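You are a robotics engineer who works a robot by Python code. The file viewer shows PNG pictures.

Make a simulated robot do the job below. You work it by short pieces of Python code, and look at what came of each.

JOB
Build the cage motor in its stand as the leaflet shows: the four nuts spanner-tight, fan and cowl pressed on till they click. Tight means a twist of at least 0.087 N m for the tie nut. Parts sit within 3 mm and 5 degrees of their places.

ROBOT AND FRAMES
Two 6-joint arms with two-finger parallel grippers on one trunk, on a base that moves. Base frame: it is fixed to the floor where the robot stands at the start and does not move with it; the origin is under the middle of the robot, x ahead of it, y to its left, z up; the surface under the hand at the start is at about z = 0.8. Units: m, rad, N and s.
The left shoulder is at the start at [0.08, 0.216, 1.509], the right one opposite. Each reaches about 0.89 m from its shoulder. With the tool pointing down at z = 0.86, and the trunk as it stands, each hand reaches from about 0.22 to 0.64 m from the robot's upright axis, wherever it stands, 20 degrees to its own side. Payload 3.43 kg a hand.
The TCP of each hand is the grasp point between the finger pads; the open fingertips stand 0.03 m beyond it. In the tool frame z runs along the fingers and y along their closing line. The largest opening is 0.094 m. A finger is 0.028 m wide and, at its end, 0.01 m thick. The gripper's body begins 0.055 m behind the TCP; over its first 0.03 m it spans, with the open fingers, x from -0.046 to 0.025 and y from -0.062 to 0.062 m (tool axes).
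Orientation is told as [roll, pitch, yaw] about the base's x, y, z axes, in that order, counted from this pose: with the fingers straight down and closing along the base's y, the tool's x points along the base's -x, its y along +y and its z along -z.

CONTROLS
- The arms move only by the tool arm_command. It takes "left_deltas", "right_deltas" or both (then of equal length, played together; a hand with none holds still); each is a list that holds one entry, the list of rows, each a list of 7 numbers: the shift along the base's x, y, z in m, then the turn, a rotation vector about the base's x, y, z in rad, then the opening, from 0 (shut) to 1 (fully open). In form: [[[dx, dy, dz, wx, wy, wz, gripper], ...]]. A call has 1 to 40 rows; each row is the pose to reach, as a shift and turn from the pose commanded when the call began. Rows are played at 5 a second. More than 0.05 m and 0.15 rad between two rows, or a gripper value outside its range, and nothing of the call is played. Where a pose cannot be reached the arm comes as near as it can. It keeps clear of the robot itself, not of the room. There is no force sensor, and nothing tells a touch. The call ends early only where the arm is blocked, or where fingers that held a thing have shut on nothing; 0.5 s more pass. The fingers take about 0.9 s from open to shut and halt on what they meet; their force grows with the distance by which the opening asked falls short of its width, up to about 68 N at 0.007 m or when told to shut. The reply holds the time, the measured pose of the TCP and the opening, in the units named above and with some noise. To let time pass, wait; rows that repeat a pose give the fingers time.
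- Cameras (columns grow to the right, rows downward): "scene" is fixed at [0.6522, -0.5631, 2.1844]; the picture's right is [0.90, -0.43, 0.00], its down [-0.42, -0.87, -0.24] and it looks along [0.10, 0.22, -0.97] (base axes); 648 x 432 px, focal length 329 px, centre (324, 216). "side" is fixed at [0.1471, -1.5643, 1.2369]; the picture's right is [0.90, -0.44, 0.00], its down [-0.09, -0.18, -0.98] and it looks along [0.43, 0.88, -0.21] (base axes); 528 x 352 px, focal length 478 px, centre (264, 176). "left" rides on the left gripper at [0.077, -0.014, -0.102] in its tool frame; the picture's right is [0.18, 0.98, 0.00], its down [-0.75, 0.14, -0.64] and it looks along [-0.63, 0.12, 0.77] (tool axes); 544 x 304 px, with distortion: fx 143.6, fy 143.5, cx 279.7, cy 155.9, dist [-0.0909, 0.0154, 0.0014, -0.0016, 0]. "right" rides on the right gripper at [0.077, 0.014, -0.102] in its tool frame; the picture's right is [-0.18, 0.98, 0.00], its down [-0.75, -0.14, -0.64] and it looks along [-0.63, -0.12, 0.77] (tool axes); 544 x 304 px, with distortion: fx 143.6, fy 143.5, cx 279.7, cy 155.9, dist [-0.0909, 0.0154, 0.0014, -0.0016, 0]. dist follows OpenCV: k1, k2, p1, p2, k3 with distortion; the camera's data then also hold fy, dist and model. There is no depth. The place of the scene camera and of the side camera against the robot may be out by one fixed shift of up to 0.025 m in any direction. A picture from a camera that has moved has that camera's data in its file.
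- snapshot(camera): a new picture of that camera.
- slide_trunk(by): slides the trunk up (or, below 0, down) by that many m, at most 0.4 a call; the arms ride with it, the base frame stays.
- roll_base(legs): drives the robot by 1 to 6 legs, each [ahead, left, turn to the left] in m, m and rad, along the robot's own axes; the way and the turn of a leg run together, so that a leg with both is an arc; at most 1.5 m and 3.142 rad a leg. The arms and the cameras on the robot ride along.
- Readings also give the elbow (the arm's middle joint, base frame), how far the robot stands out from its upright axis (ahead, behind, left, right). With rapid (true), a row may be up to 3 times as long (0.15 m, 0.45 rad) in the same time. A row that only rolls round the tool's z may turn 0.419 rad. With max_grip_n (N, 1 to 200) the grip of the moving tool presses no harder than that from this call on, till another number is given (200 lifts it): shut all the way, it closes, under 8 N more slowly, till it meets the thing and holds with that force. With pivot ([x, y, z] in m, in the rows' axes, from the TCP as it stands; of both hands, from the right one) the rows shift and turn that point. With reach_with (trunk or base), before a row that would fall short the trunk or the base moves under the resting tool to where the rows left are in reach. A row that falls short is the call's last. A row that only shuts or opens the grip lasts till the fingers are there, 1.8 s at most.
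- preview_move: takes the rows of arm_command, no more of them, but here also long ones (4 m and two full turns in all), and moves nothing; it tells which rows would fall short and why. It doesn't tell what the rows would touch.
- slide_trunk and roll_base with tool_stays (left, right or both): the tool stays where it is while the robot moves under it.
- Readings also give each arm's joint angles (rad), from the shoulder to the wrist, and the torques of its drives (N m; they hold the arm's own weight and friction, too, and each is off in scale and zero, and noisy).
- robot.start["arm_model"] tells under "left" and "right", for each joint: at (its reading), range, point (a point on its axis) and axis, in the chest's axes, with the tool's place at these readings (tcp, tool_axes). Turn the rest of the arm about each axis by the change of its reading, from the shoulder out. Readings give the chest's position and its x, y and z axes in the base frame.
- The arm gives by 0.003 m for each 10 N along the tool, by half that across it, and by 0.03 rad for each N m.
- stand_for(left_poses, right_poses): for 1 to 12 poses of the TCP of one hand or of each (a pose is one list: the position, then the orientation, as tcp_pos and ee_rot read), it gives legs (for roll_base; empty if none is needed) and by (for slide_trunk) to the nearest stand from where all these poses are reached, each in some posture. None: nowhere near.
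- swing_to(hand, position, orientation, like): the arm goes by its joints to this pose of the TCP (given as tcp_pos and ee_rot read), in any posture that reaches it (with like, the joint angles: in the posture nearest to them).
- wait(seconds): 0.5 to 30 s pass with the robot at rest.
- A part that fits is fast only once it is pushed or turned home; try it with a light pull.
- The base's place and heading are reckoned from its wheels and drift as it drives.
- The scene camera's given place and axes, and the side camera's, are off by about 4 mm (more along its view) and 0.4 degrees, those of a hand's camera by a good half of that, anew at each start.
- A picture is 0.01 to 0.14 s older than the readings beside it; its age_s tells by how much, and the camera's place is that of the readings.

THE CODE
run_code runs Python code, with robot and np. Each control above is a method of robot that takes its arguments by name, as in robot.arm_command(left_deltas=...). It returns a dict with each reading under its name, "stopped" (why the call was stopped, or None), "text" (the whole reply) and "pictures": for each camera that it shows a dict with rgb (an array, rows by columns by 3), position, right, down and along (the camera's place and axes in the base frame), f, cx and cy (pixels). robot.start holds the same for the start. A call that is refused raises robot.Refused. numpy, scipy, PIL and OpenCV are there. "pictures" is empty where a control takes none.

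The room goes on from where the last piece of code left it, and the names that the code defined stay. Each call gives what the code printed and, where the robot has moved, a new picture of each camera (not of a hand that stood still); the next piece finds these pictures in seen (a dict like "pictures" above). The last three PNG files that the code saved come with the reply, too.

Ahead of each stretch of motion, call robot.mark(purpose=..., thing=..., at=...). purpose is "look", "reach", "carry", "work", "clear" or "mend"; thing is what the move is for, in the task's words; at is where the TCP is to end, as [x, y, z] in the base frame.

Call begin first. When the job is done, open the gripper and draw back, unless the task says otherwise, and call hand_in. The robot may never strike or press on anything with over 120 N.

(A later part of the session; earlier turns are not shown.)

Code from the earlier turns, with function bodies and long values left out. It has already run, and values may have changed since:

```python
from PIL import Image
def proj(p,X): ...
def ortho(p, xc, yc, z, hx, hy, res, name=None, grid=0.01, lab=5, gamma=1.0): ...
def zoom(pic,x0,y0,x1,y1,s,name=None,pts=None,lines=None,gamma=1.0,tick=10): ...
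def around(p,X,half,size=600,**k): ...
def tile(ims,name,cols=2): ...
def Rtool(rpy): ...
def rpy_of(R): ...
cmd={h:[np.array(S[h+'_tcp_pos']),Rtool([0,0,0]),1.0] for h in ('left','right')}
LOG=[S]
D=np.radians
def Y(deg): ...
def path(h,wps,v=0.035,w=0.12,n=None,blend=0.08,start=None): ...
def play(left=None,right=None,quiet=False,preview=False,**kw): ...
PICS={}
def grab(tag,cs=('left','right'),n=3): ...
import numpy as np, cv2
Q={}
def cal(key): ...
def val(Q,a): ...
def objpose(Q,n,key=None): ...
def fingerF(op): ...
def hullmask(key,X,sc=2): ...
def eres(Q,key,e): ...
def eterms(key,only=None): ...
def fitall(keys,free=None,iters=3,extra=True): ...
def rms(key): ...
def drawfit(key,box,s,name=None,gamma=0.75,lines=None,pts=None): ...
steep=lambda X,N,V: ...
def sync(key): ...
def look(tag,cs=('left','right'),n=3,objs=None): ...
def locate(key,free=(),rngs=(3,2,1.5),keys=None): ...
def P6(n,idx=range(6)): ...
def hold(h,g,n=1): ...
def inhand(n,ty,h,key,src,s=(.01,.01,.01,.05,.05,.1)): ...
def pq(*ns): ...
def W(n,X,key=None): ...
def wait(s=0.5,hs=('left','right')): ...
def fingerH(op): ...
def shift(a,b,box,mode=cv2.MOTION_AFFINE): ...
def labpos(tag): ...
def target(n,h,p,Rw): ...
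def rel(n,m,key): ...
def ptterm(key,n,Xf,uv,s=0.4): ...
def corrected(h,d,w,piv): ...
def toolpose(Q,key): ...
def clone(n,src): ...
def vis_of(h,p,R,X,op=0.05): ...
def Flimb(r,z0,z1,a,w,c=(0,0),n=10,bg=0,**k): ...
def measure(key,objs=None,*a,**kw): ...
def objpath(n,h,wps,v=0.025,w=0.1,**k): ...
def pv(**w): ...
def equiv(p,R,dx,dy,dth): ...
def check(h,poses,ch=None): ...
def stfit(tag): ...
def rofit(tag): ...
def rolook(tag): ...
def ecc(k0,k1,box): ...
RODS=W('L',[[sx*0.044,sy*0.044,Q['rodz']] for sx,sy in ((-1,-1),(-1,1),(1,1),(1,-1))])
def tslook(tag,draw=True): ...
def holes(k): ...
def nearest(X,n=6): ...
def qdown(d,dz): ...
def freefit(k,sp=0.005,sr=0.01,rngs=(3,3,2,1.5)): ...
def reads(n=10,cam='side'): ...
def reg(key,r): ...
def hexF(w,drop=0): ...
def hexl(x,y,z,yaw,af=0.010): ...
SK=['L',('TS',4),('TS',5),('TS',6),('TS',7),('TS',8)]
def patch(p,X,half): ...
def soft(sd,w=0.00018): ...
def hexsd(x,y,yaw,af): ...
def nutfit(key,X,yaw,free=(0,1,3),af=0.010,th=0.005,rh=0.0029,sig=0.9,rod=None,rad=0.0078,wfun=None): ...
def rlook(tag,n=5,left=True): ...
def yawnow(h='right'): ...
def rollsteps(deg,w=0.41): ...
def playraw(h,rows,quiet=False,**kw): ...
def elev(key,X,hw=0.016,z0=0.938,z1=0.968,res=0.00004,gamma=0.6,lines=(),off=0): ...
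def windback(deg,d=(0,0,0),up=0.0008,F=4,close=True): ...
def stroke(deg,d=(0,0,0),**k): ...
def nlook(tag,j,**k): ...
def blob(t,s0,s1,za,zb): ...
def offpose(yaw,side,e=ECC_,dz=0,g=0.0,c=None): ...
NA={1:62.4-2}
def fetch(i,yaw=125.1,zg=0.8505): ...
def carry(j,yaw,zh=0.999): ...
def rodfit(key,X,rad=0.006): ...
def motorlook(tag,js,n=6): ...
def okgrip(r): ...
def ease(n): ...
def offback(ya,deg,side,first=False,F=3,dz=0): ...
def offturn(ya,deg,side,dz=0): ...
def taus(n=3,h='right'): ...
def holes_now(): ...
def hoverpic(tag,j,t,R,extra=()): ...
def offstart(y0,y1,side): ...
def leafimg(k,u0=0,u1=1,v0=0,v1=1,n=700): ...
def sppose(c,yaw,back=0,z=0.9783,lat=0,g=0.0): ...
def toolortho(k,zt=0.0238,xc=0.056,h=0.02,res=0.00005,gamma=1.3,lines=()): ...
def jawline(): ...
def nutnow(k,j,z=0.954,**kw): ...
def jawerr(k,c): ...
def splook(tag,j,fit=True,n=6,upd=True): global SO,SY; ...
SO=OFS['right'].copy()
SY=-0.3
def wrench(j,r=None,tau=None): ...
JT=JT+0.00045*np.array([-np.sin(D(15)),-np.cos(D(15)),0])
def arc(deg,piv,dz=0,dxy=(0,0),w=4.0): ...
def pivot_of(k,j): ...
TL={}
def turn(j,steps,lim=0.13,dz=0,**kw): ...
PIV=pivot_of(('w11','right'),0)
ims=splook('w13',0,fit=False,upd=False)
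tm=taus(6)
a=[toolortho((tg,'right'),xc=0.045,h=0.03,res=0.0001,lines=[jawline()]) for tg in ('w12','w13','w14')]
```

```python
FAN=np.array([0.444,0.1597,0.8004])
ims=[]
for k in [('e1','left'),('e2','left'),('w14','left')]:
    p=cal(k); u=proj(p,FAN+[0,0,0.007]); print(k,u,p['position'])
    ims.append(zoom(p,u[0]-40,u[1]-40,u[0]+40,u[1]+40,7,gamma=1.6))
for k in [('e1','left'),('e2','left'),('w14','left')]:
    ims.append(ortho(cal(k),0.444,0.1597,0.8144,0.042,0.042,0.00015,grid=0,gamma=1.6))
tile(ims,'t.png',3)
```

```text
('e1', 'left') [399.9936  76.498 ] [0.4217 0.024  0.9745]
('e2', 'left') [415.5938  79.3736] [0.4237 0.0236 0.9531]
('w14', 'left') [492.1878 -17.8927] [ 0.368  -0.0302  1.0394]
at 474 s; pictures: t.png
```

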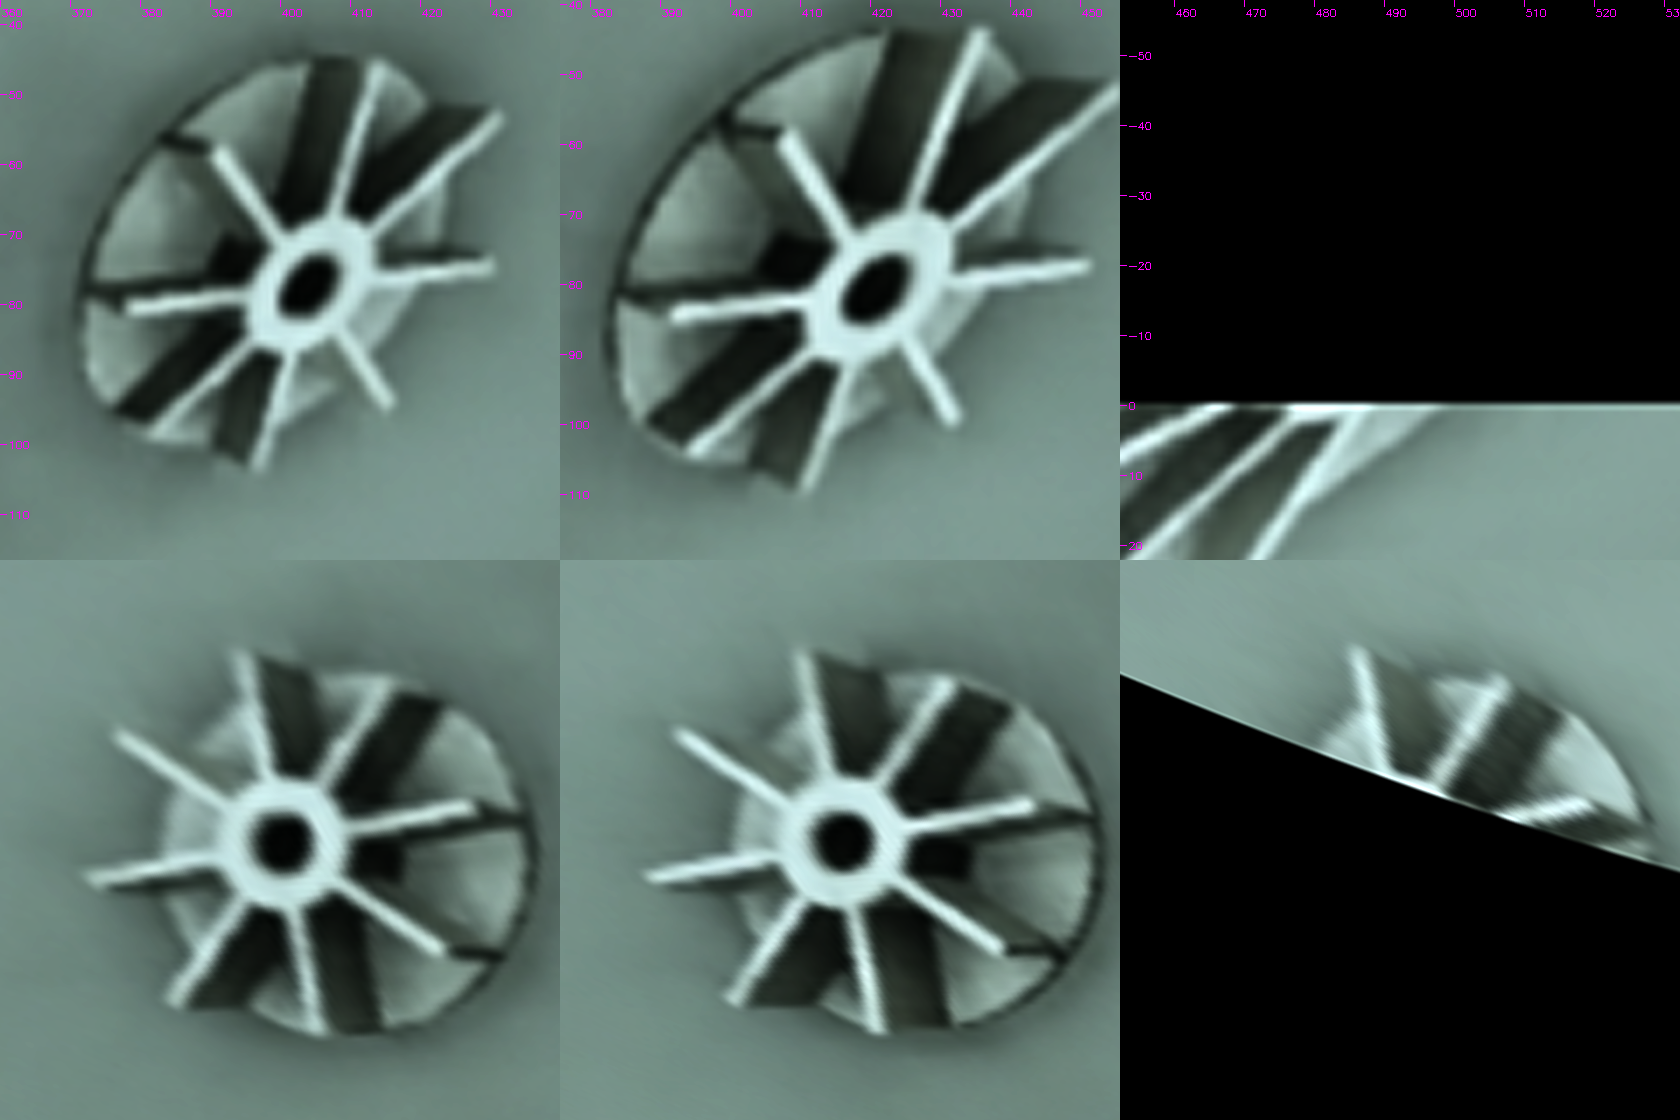

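```python
def spgo(j,yw,back=0.014,zt=1.012,ease_back=0):
    p0,R0_,g=cmd['right']; y0=yawnow(); P=sppose(RODS[j],yw,back=back,z=0.984); y1=yw+SY; wp=[]
    if ease_back: a=arc(ease_back,PIV)[-1]; wp.append((a[0]+[0,0,0.001],a[1],g)); p0,R0_=a[0],a[1]; y0+=ease_back
    wp.append((p0+[0,0,0.016],R0_,g)); A=path('right',wp,v=0.006,w=0.04,blend=0,n=4 if ease_back else 3)
    wp=[]
    for u,z in ((0.12,zt),(0.5,zt+0.004),(0.88,zt)):
        p=p0+(P[0]-p0)*(u if u==0.5 else 0.07 if u<0.5 else 0.93); wp.append((np.r_[p[:2],z+SO[2]],Y(y0+(y1-y0)*u),g))
    wp.append((P[0]+[0,0,0.014],P[1],g)); wp.append(P)
    B=path('right',wp,v=0.016,w=0.145,start=A[-1],blend=0.03)
    return A+B
ps=spgo(2,120); print(len(ps)); ok=check('right',ps)
pl=path('left',[(np.array([0.45,0.10,0.95]),None,None),(np.array([0.443,0.158,0.885]),Y(-12.5),0.82)],v=0.016); 
pl=path('left',[(np.array([0.45,0.10,0.95]),Rtool([0,D(-6),D(-16)]),0.8),(np.array([0.443,0.158,0.885]),Y(-12.5),0.82)],v=0.016); ok&=check('left',pl); print(len(pl))
print(np.array([np.r_[p,np.degrees(rpy_of(R)[2])] for p,R,g in ps]))
```

```text
38
right rows 38 max err 0.0 min margin 0.1 at 8 min elbow 1.31 last q [-0.729   0.3805  0.      1.3077  0.0003 -1.6884 -1.3519]
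left rows 18 max err 0.0 min margin 0.4 at 10 min elbow 1.12 last q [ 0.6304  0.3008  0.      1.1232 -0.0001 -1.4241 -0.8527]
18
[[   0.3621   -0.4039    0.9803 -139.1802]
 [   0.3621   -0.4039    0.9856 -139.1802]
 [   0.3621   -0.4039    0.991  -139.1802]
 [   0.3626   -0.4027    0.9926 -136.3768]
 [   0.3637   -0.4001    0.9961 -130.3695]
 [   0.3652   -0.3967    1.0007 -122.3597]
 [   0.3667   -0.3932    1.0053 -114.3499]
 [   0.3686   -0.3887    1.0086 -106.3401]
 [   0.3713   -0.3824    1.0094  -98.3303]
 [   0.3742   -0.3758    1.0097  -90.3205]
 [   0.3771   -0.3691    1.01    -82.3107]
 [   0.38     -0.3624    1.0103  -74.3009]
 [   0.3828   -0.3558    1.0107  -66.2911]
 [   0.3857   -0.3491    1.011   -58.2814]
 [   0.3886   -0.3425    1.0113  -50.2716]
 [   0.3915   -0.3358    1.0116  -42.2618]
 [   0.3944   -0.3291    1.012   -34.252 ]
 [   0.3972   -0.3225    1.0123  -26.2422]
 [   0.4001   -0.3158    1.0126  -18.2324]
 [   0.403    -0.3092    1.0128  -10.2226]
 [   0.4059   -0.3025    1.0126   -2.2128]
 [   0.4088   -0.2959    1.0123    5.797 ]
 [   0.4116   -0.2892    1.012    13.8067]
 [   0.4145   -0.2825    1.0117   21.8165]
 [   0.4174   -0.2759    1.0113   29.8263]
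 [   0.4203   -0.2692    1.011    37.8361]
 [   0.4232   -0.2626    1.0107   45.8459]
 [   0.426    -0.2559    1.0104   53.8557]
 [   0.4289   -0.2492    1.01     61.8655]
 [   0.4318   -0.2426    1.0097   69.8753]
 [   0.4347   -0.2359    1.0094   77.8851]
 [   0.4374   -0.2295    1.0088   85.8948]
 [   0.4394   -0.2249    1.0064   93.9046]
 [   0.441    -0.2214    1.0029  101.9144]
 [   0.4424   -0.2179    0.9993  109.9242]
 [   0.4438   -0.2149    0.9943  117.934 ]
 [   0.4442   -0.214     0.986   119.4754]
 [   0.4442   -0.2138    0.981   119.4754]]
at 474 s; pictures: none, as the robot has not moved
```

```python
robot.mark(purpose='reach',thing='tie nut (spanner)',at=[float(x) for x in ps[-1][0]])
r=play(right=ps,left=pl)
j=2; ims=splook('w15',2); tile(ims,'t.png')
```

```text
left t=482.0 pos [0.4433, 0.163, 0.8843] cmd [0.443 0.158 0.885] rot [0.0, -0.005, -0.222] open 0.0769 
   q [0.639, 0.316, 0.0, 1.1, 0.003, -1.412, -0.866] tau [0.75, 13.49, -0.59, 6.25, -0.31, 0.02, 0.07]
right t=482.0 pos [0.4433, -0.2035, 0.9863] cmd [ 0.4442 -0.2138  0.981 ] rot [0.003, 0.007, 2.093] open 0.0105 
   q [-0.745, 0.407, 0.0, 1.285, -0.005, -1.696, -1.344] tau [0.66, 15.05, 0.51, 9.26, 0.19, 0.11, -0.03]
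chest [-0.0012, -0.3259, 1.508] [-0.839, 0.001]
('w15', 'right') {'standb': (1, 0.24), 'cowl': (16, 0.13), 'rh': (20, 0.14), 'TS': (26, 0.48)}
('w15', 'right') tool [ 0.4431 -0.2076  0.9866] [  0.2629   0.43   119.9077] cmd-actual mm [ 1.1473 -6.2089 -5.656 ] deg [ 0.5038 -0.0154 -0.4313]
('w15', 'right') nut 2 [-1.13 -0.65] angle -44.2 was -45.0 0.37
back 14.52 lat -0.79 mm, jaw-nut angle -0.8, head bottom 0.9586, jaw dir 314.9
at 482 s; pictures: scene, right, left, side, t.png
```

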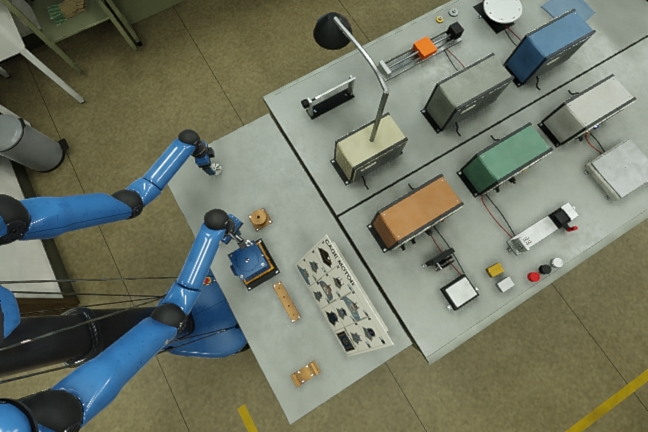

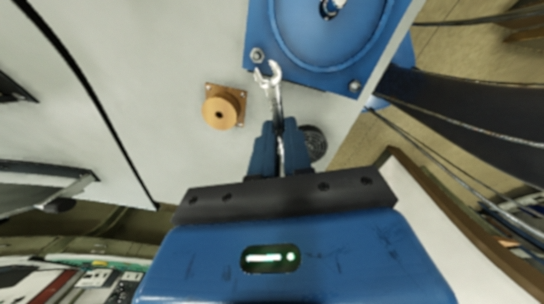

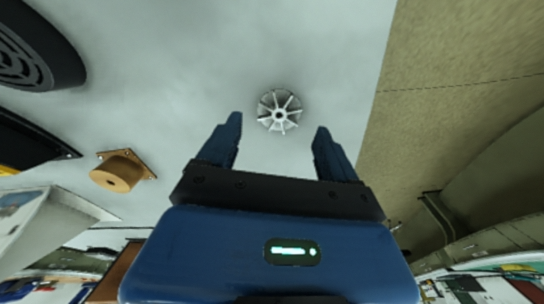

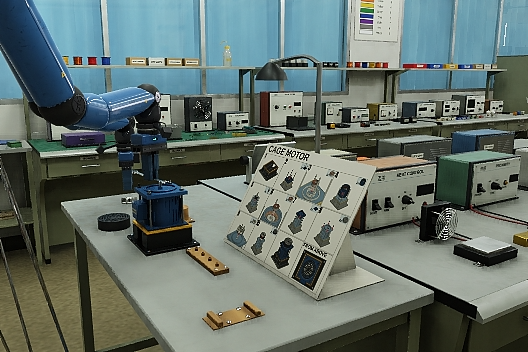

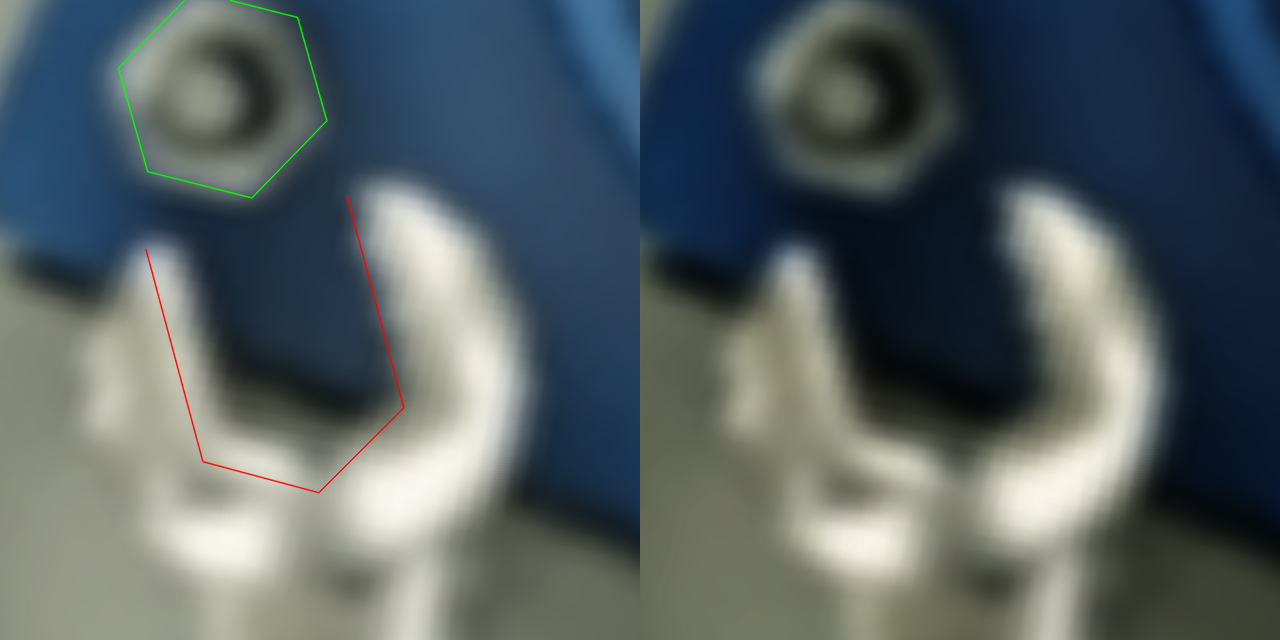

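```python
look('w15',('left',),6); grab('w15',('side',),8)
t,R=toolpose(Q,('w15','right'))
kl=('w15','left'); PICS[kl]['skip']=SK+['S']; locate(kl,rngs=(3,2.5,1.5)); sync(kl)
ks=('w15','side'); PICS[ks].update({k:v for k,v in PICS['t4','side'].items() if k not in PICS[ks]})
L_=[np.array([[0.065,0,0.0238],[-0.08,0,0.0238]])@R.T+t]
ims=[around(cal(ks),t+[0,0,-0.02],35,800,gamma=0.7),around(cal(ks),t+[0,0,-0.02],35,800,gamma=0.7,lines=L_)]
tile(ims,'t.png')
a=[toolortho((tg,'right'),xc=0.0,h=0.08,res=0.0002,lines=[jawline()])[:,250:550] for tg in ('w8','w12','w14','w15')]
tile(a,'a.png',4); print(proj(cal(kl),t))
```

```text
('w15', 'left') {'stand': (1, 0.54), 'standb': (13, 0.19), 'cowl': (18, 0.26), 'rh': (21, 0.49), 'fing': (36, 0.15)}
('w15', 'left') tool [0.4427 0.1604 0.8835] [ -0.0842  -0.1869 -12.6823] cmd-actual mm [ 0.2911 -2.4471  1.5429] deg [0.1229 0.1641 0.1825]
[-20230.852    3952.7854]
at 482 s; pictures: t.png, a.png
```

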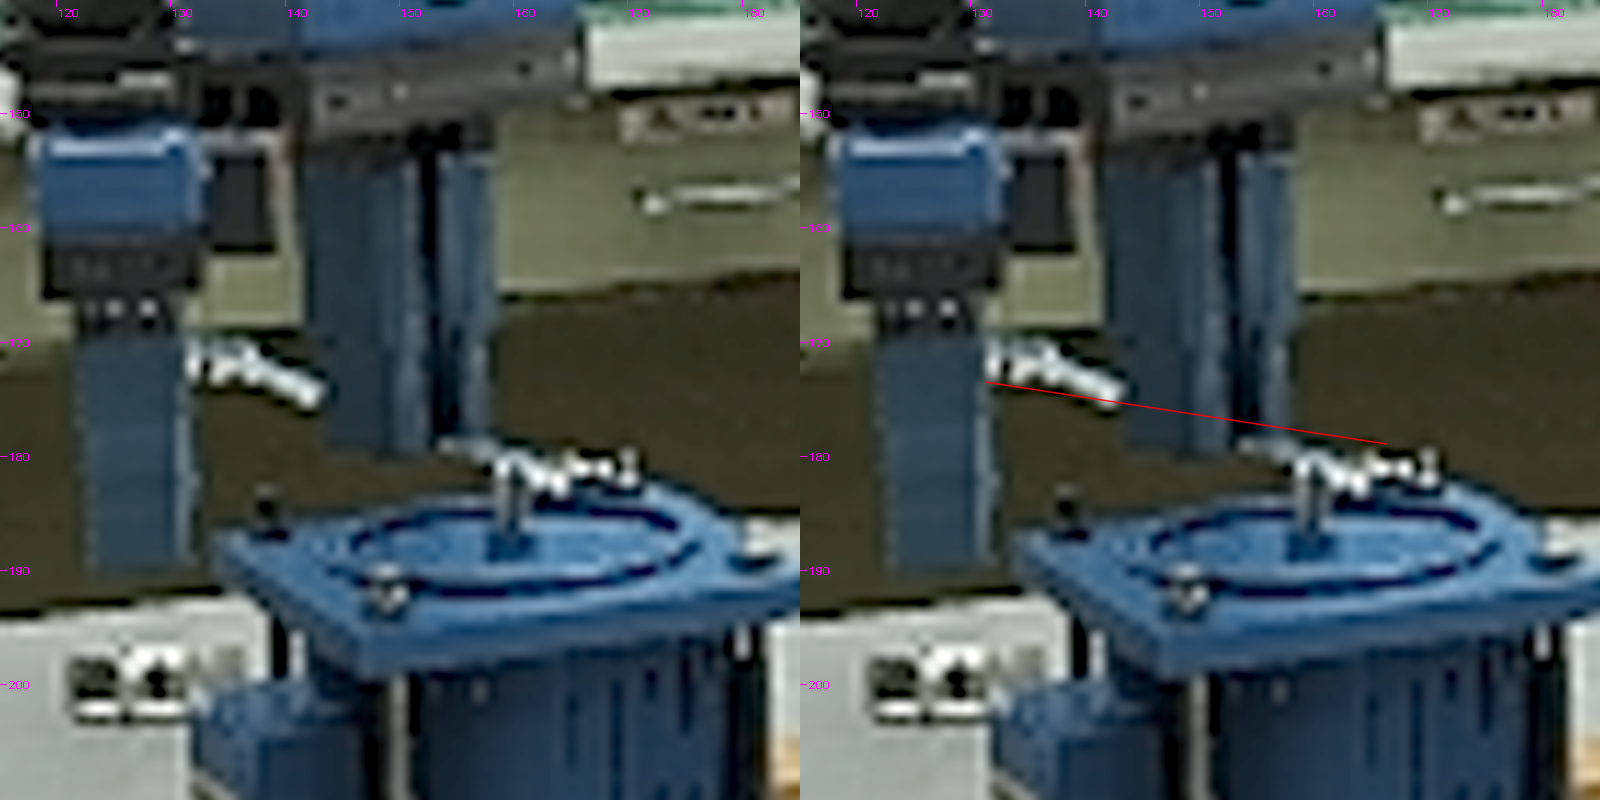

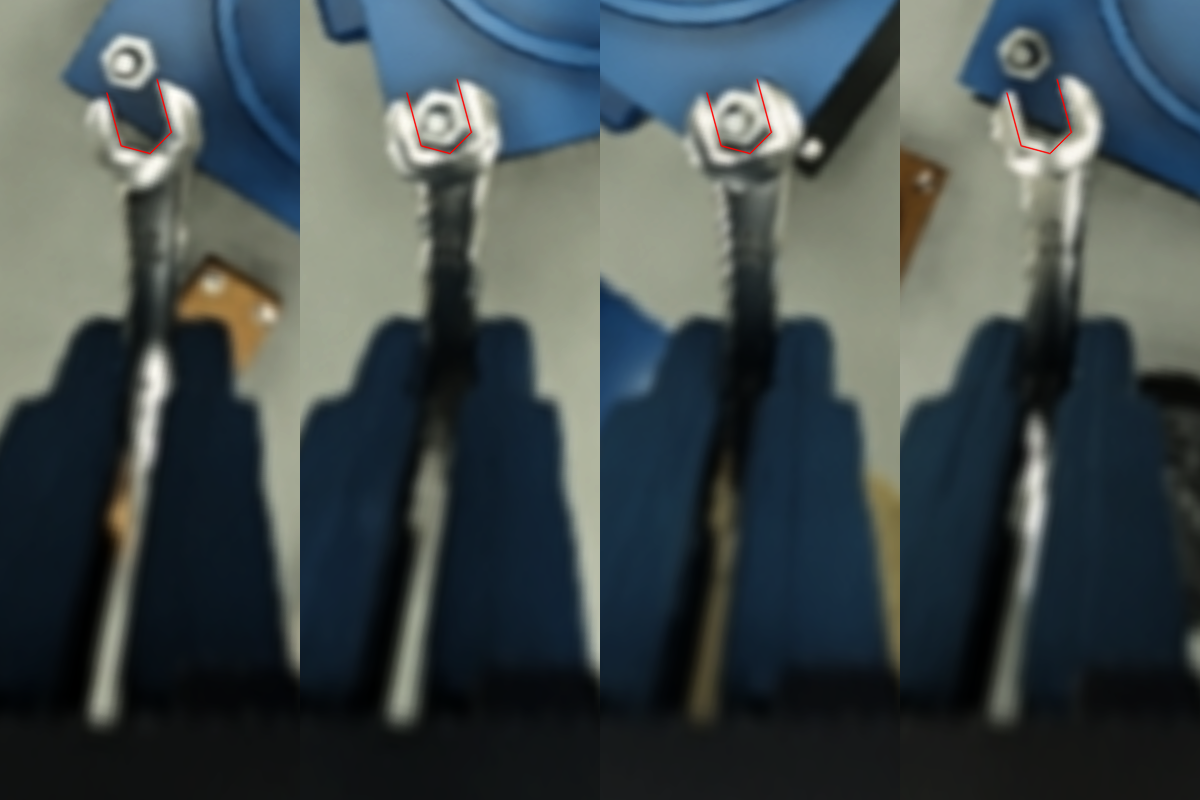

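```python
JT0=JT.copy(); JT=np.array([0.0557,-0.0016,0.0296])
yw=NA[2]-15+180; print(yw)
P=sppose(RODS[j],yw,back=0.0013,z=0.9912,lat=0.0002); P1=sppose(RODS[j],yw,back=0.012,z=0.9915)
robot.mark(purpose='work',thing='tie nut (spanner)',at=[float(x) for x in P[0]])
ps=path('right',[P1,P],v=0.005,blend=0); r=play(right=ps); wrench(j)
ims=splook('w16',2,fit=False); tile(ims,'t.png')
```

```text
120.75126013597956
right t=483.5 pos [0.4531, -0.2136, 0.9887] cmd [ 0.4533 -0.2227  0.9855] rot [0.0, 0.0, 2.107] open 0.0105 
   q [-0.714, 0.405, 0.0, 1.297, 0.0, -1.702, -1.388] tau [0.0, 17.16, 0.79, 10.23, -0.01, 0.24, -0.07]
chest [-0.0013, -0.3253, 1.5071] [-0.839, 0.001]
   push along jaw 0.7 N, sideways 1.4 N, clockwise twist on the nut -0.012 N m, opening 0.0105
('w16', 'right') {'cowl': (16, 0.16), 'rh': (19, 0.28), 'TS': (29, 0.22)}
('w16', 'right') tool [ 0.4529 -0.217   0.9893] [  0.0542   0.0874 120.7124] cmd-actual mm [ 0.3601 -5.7301 -3.7864] deg [ 0.1028 -0.0023 -0.3924]
nut moved [0.22 0.43]
back 0.23 lat -0.13 mm, jaw-nut angle -0.0, head bottom 0.9552, jaw dir 315.7
at 484 s; pictures: scene, right, side, t.png
```

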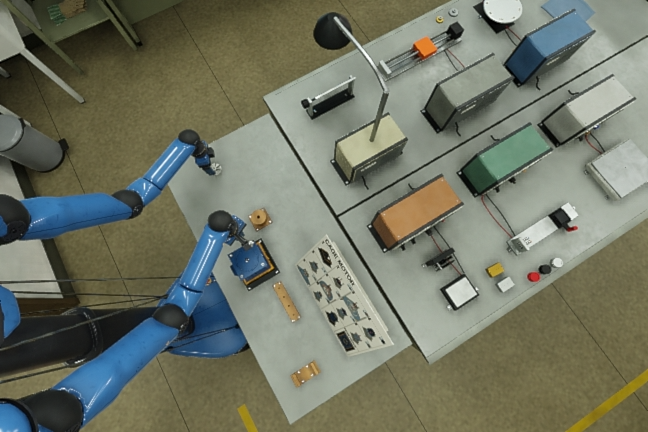

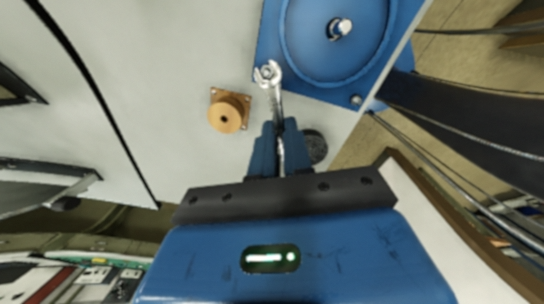

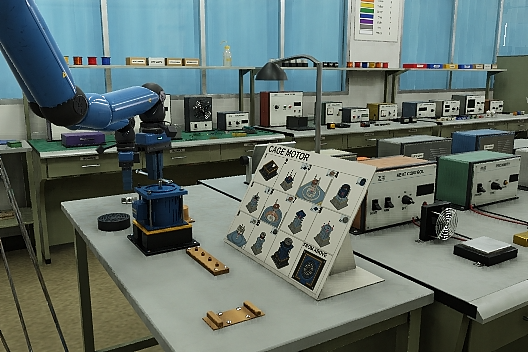

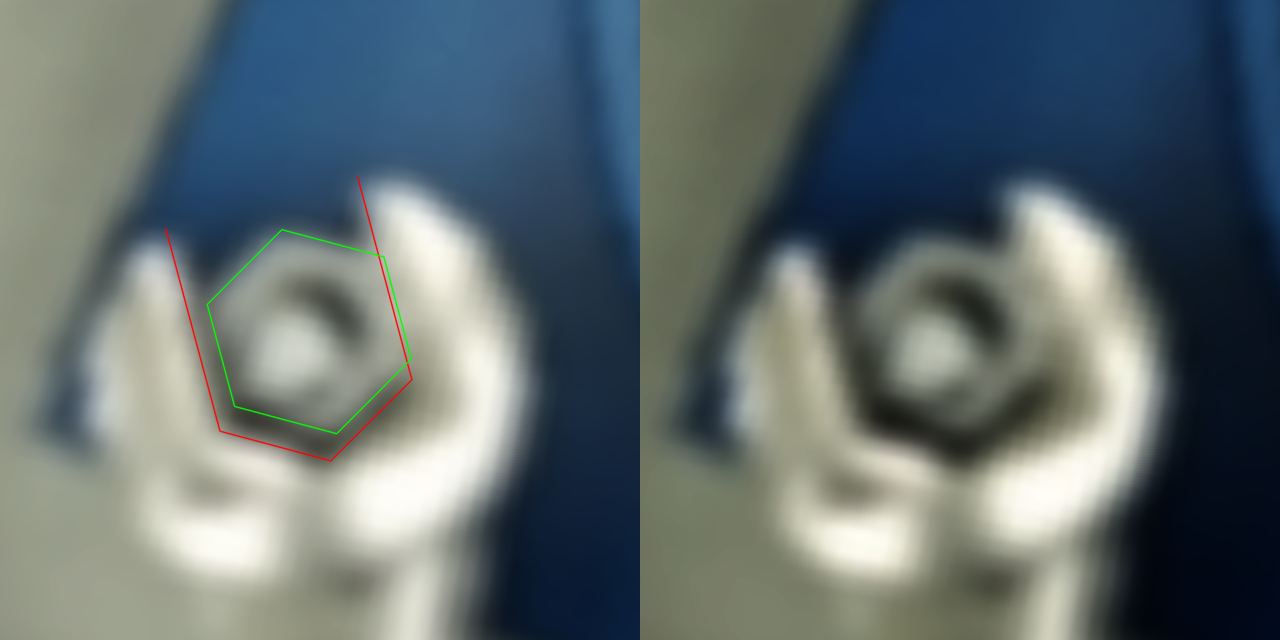

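```python
wp=[sppose(RODS[j],yw,back=0.001,z=0.9868,lat=0.0003),sppose(RODS[j],yw,back=0.001,z=0.9858,lat=-0.0006),sppose(RODS[j],yw,back=0.001,z=0.9835,lat=0.0)]
ps=path('right',wp,v=0.0014,blend=0); r=play(right=ps); wrench(j)
ims=splook('w17',2,fit=False,upd=False); tile(ims,'t.png')
```

```text
right t=485.1 pos [0.4536, -0.2124, 0.9851] cmd [ 0.4528 -0.2222  0.9797] rot [-0.003, 0.005, 2.107] open 0.0105 
   q [-0.719, 0.405, 0.0, 1.283, -0.005, -1.688, -1.384] tau [0.32, 15.28, 0.43, 8.94, 0.21, 0.16, 0.0]
chest [-0.0014, -0.3252, 1.5072] [-0.839, 0.001]
   push along jaw -0.1 N, sideways 1.2 N, clockwise twist on the nut 0.034 N m, opening 0.0105
('w17', 'right') {'cowl': (16, 0.27), 'rh': (19, 0.37), 'TS': (29, 0.2)}
('w17', 'right') tool [ 0.4524 -0.2163  0.9853] [ -0.0225   0.3631 120.7643] cmd-actual mm [ 0.4121 -5.8942 -5.5857] deg [ 0.3012  0.204  -0.4054]
nut moved [0.29 0.27]
back 0.98 lat -0.34 mm, jaw-nut angle 0.0, head bottom 0.9515, jaw dir 315.8
at 485 s; pictures: scene, right, side, t.png
```

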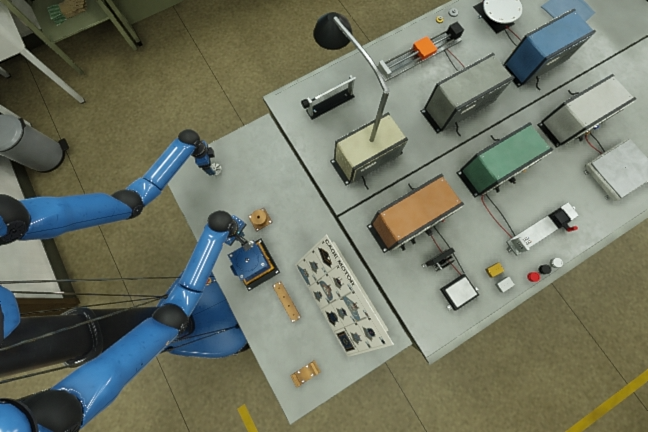

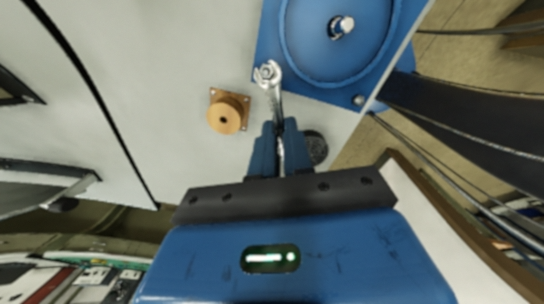

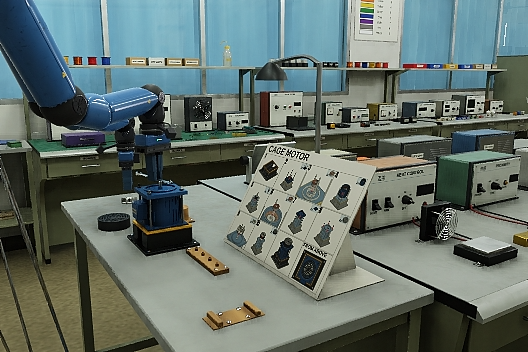

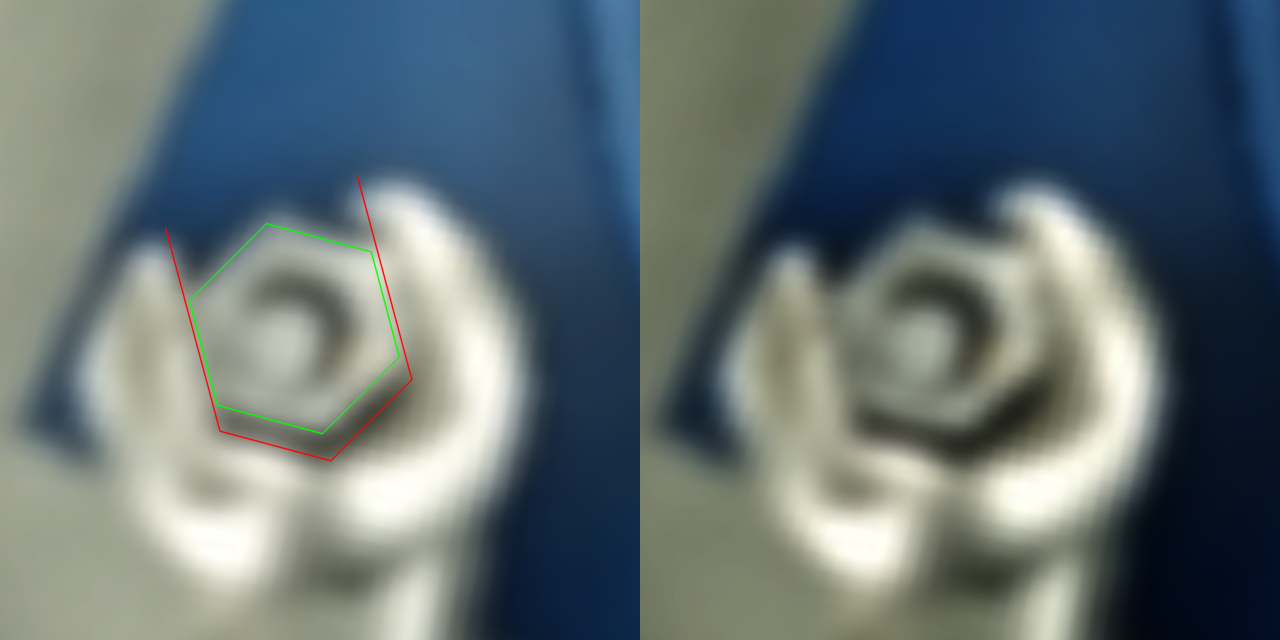

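```python
p=cmd['right'][0].copy(); p[2]=0.9717
r=play(right=path('right',[(p,None,None)],v=0.002)); wrench(j)
JT=JT0.copy()
ims=splook('w18',2,fit=False,upd=False); tile(ims,'t.png')
def sidelook(tag):
    grab(tag,('side',),8); ks=(tag,'side'); PICS[ks].update({k:v for k,v in PICS['t4','side'].items() if k not in PICS[ks]}); t,R=toolpose(Q,(tag,'right'))
    L_=[np.array([[0.065,0,0.026],[-0.08,0,0.026]])@R.T+t]
    tile([around(cal(ks),t+[0,0,-0.02],35,700,gamma=0.7),around(cal(ks),t+[0,0,-0.02],35,700,gamma=0.7,lines=L_)],'a.png')
sidelook('w18')
```

```text
right t=486.8 pos [0.4535, -0.2141, 0.977] cmd [ 0.4528 -0.2222  0.9717] rot [-0.004, 0.003, 2.109] open 0.0105 
   q [-0.717, 0.403, 0.0, 1.264, -0.003, -1.663, -1.388] tau [-0.54, 13.66, 0.6, 8.19, 0.15, -0.26, 0.05]
chest [-0.0013, -0.3248, 1.5071] [-0.839, 0.001]
   push along jaw -0.3 N, sideways -0.6 N, clockwise twist on the nut -0.018 N m, opening 0.0105
('w18', 'right') {'cowl': (16, 0.25), 'rh': (19, 0.26), 'TS': (29, 0.23)}
('w18', 'right') tool [ 0.4528 -0.2175  0.9781] [ -0.1378   0.2164 120.8748] cmd-actual mm [-0.0015 -4.6745 -6.3872] deg [ 0.1161  0.2288 -0.5161]
nut moved [ 0.18 -0.56]
back 0.90 lat -0.31 mm, jaw-nut angle 0.1, head bottom 0.9499, jaw dir 315.9
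at 487 s; pictures: scene, right, side, t.png, a.png
```

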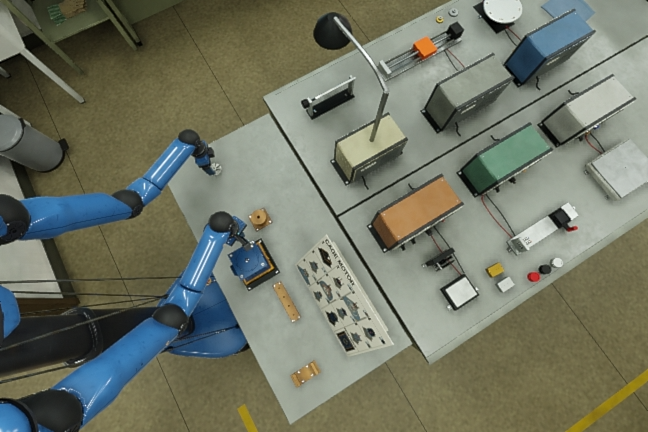

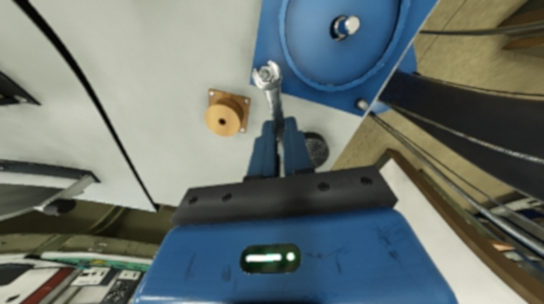

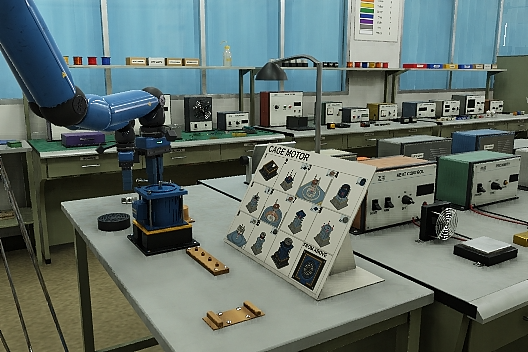

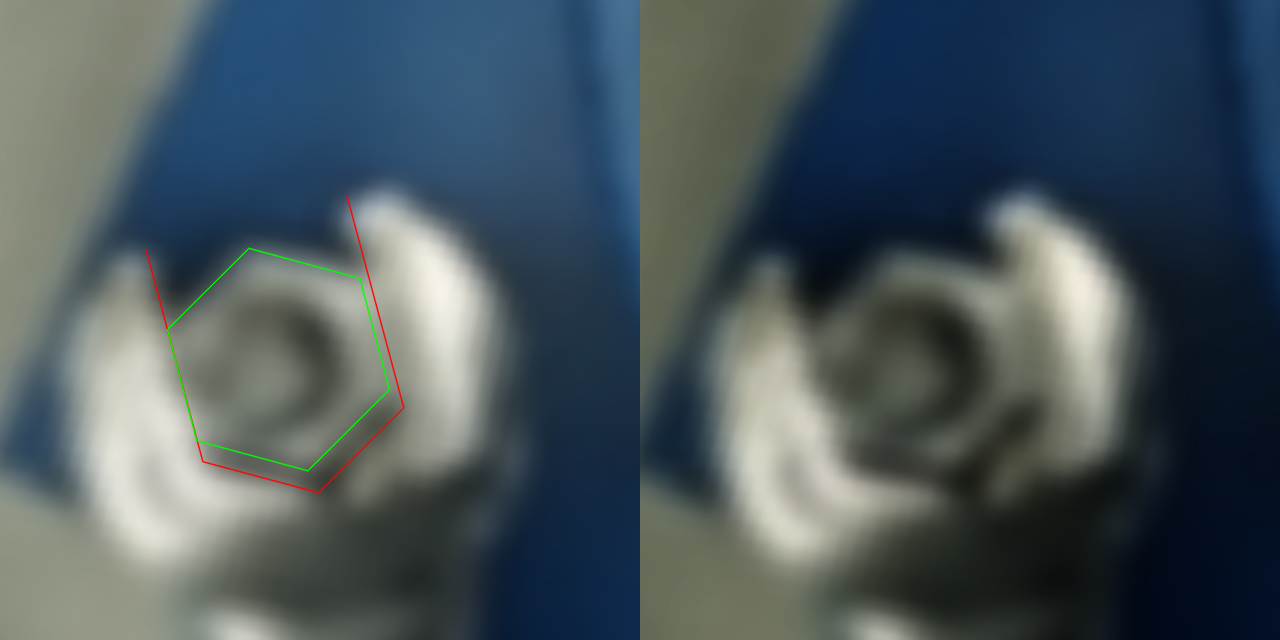

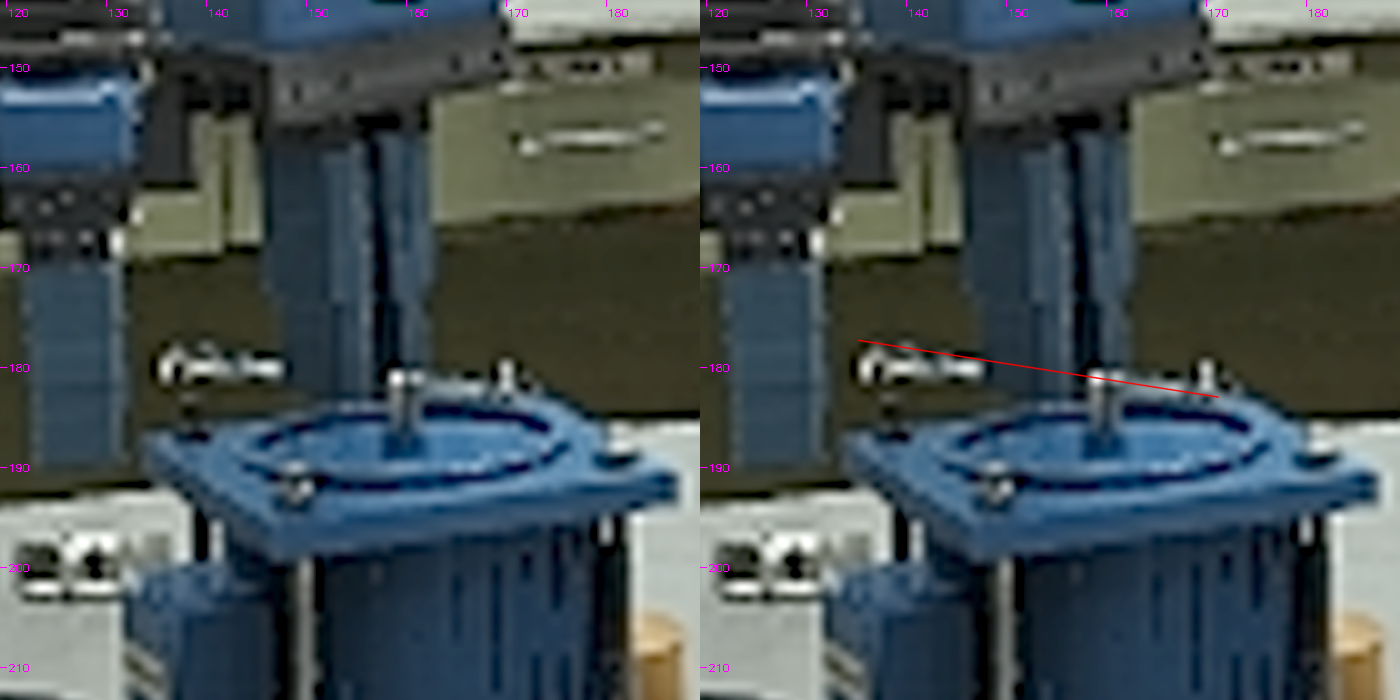

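```python
print([(i,round(r.get('time',0),1),list(r['pictures'].keys())) for i,r in list(enumerate(LOG))[-30:]])
print(LOG[-1].keys())
a=[toolortho((tg,'right'),xc=-0.01,h=0.08,res=0.00015,gamma=0.6,lines=[jawline()])[:,380:680] for tg in ('w4','w8','w12','w15','w18')]
tile(a,'t.png',5)
```

```text
[(171, 0, []), (172, 0, []), (173, 0, []), (174, 0, []), (175, 0, []), (176, 0, []), (177, 0, []), (178, 0, []), (179, 0, []), (180, 0, []), (181, 0, []), (182, 0, []), (183, 0, []), (184, 0, []), (185, 0, []), (186, 0, []), (187, 0, []), (188, 0, []), (189, 0, []), (190, 0, []), (191, 0, []), (192, 0, []), (193, 0, []), (194, 0, []), (195, 0, []), (196, 0, []), (197, 0, []), (198, 0, []), (199, 0, []), (200, 0, [])]
dict_keys(['stopped', 'text', 't', 'left_tcp_pos', 'left_ee_rot', 'left_opening', 'left_joint angles', 'left_joint torques', 'left_elbow', 'right_tcp_pos', 'right_ee_rot', 'right_opening', 'right_joint angles', 'right_joint torques', 'right_elbow', "right joints allow a turn about the tool's z of", 'trunk travel left (down, up)', 'robot x, y, heading', 'stands out', 'chest position', 'chest axes', 'pictures', 'cmd'])
at 487 s; pictures: t.png
```

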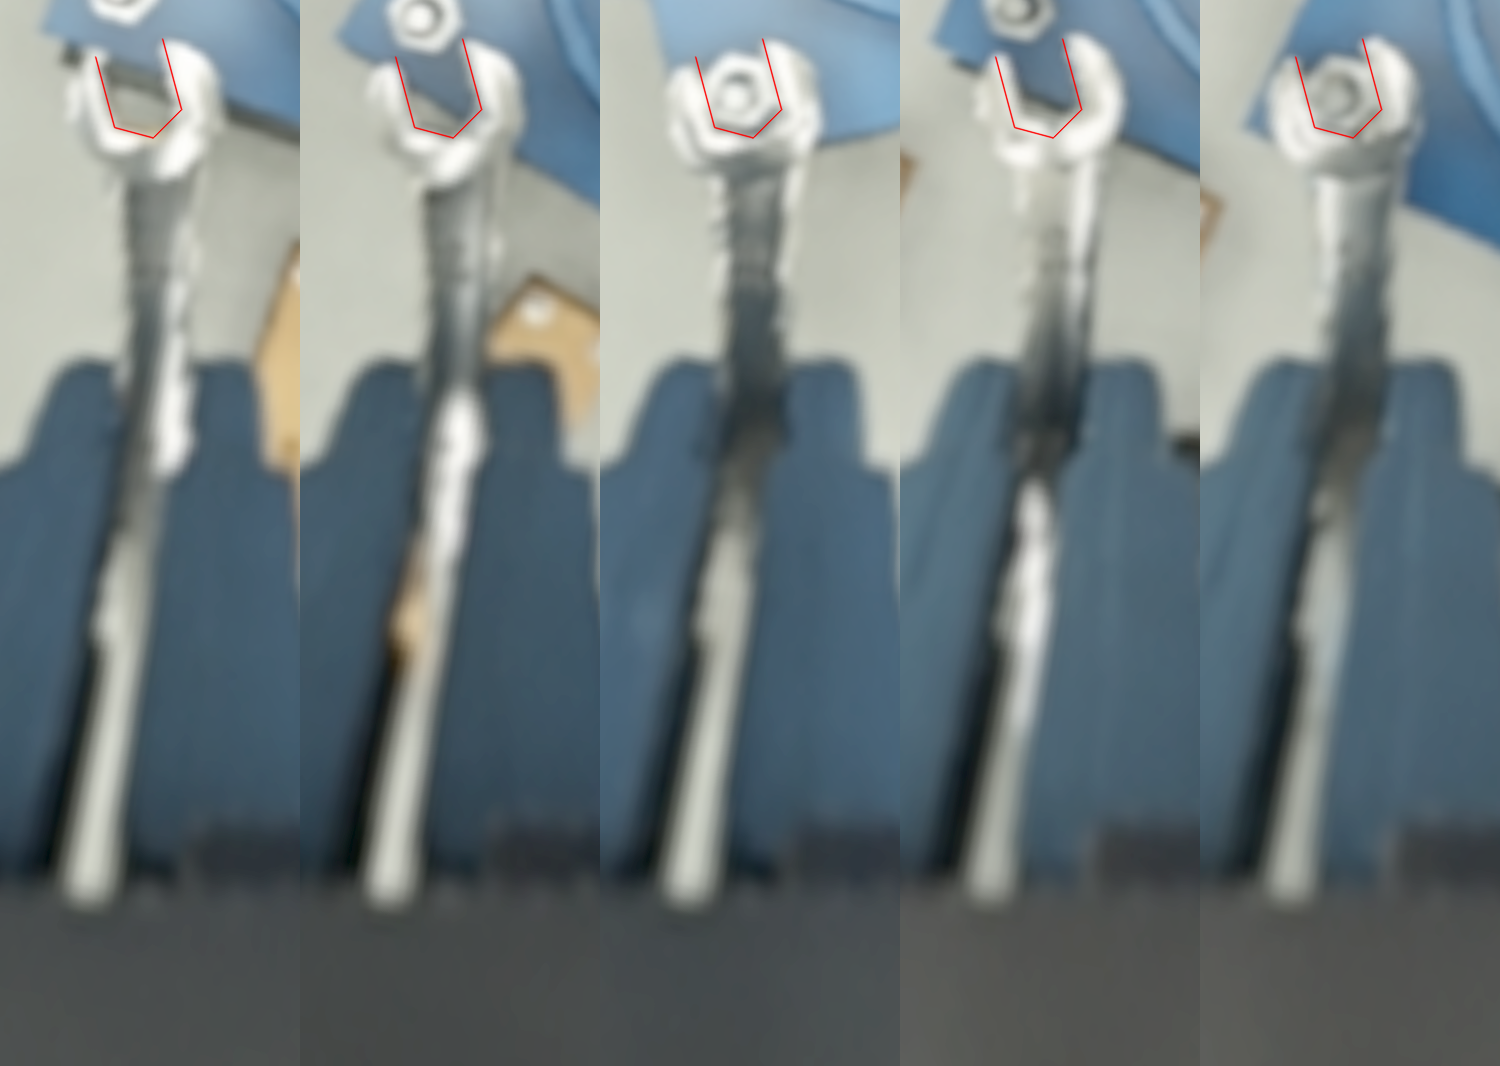

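```python
PIV=pivot_of(('w18','right'),2); check('right',arc(-160,PIV))
robot.mark(purpose='work',thing='tie nut (spanner)',at=[float(x) for x in arc(-90,PIV)[-1][0]])
def turn(j,steps,lim=0.2,dz=0,dxy=(0,0),**kw):
    for i,s in enumerate(steps):
        ps=arc(-s,PIV,w=5.0)
        if i==0 and (dz or any(dxy)):
            d=np.r_[dxy,dz]; ps=[(p+d*min(1,(n+1)/2),R,g) for n,(p,R,g) in enumerate(ps)]; PIV[:]+=d
        r=play(right=ps,quiet=True,**kw); kw={}
        print('yaw cmd %.1f act %.1f'%(np.degrees(rpy_of(cmd['right'][1])[2]),np.degrees(r['right_ee_rot'][2])),r['right_joint torques'],end=''); w=wrench(j); TL.setdefault(j,[]).append((yawnow(),w,r['right_opening']))
        if r['stopped'] or w[2]>lim or r['right_opening']>0.0112 or np.hypot(w[0],w[1])>7: break
turn(2,[35,15,12,12],dz=0.0023,dxy=(0,-0.0005),max_grip_n=60)
NA[2]=np.degrees(LOG[-1]['right_ee_rot'][2])+15+3
ims=splook('w19',2,fit=False,upd=False); tile(ims,'t.png'); sidelook('w19')
```

```text
right rows 40 max err 0.0 min margin 0.353 at 0 min elbow 0.98 last q [-0.4849  0.4388  0.      1.1906  0.0002 -1.6296  1.1811]
yaw cmd 85.4 act 85.7 [0.25, 18.72, 0.19, 10.6, -0.25, -0.14, 0.1]   push along jaw 1.4 N, sideways 0.6 N, clockwise twist on the nut 0.118 N m, opening 0.0100
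yaw cmd 70.4 act 70.9 [0.13, 19.66, 0.55, 10.55, -0.08, 0.24, 0.28]   push along jaw -0.5 N, sideways 1.6 N, clockwise twist on the nut 0.331 N m, opening 0.0100
('w19', 'right') {'cowl': (48, 0.41), 'rh': (6, 0.25), 'TS': (19, 0.14)}
('w19', 'right') tool [ 0.4996 -0.2103  0.9769] [ 0.1843  0.0871 70.9848] cmd-actual mm [ 0.1077 -5.6364 -2.8568] deg [ 0.0212 -0.2027 -0.6258]
nut moved [-0.5   1.14]
back 0.32 lat 0.12 mm, jaw-nut angle -2.9, head bottom 0.9485, jaw dir 266.0
at 490 s; pictures: scene, right, side, t.png, a.png
```

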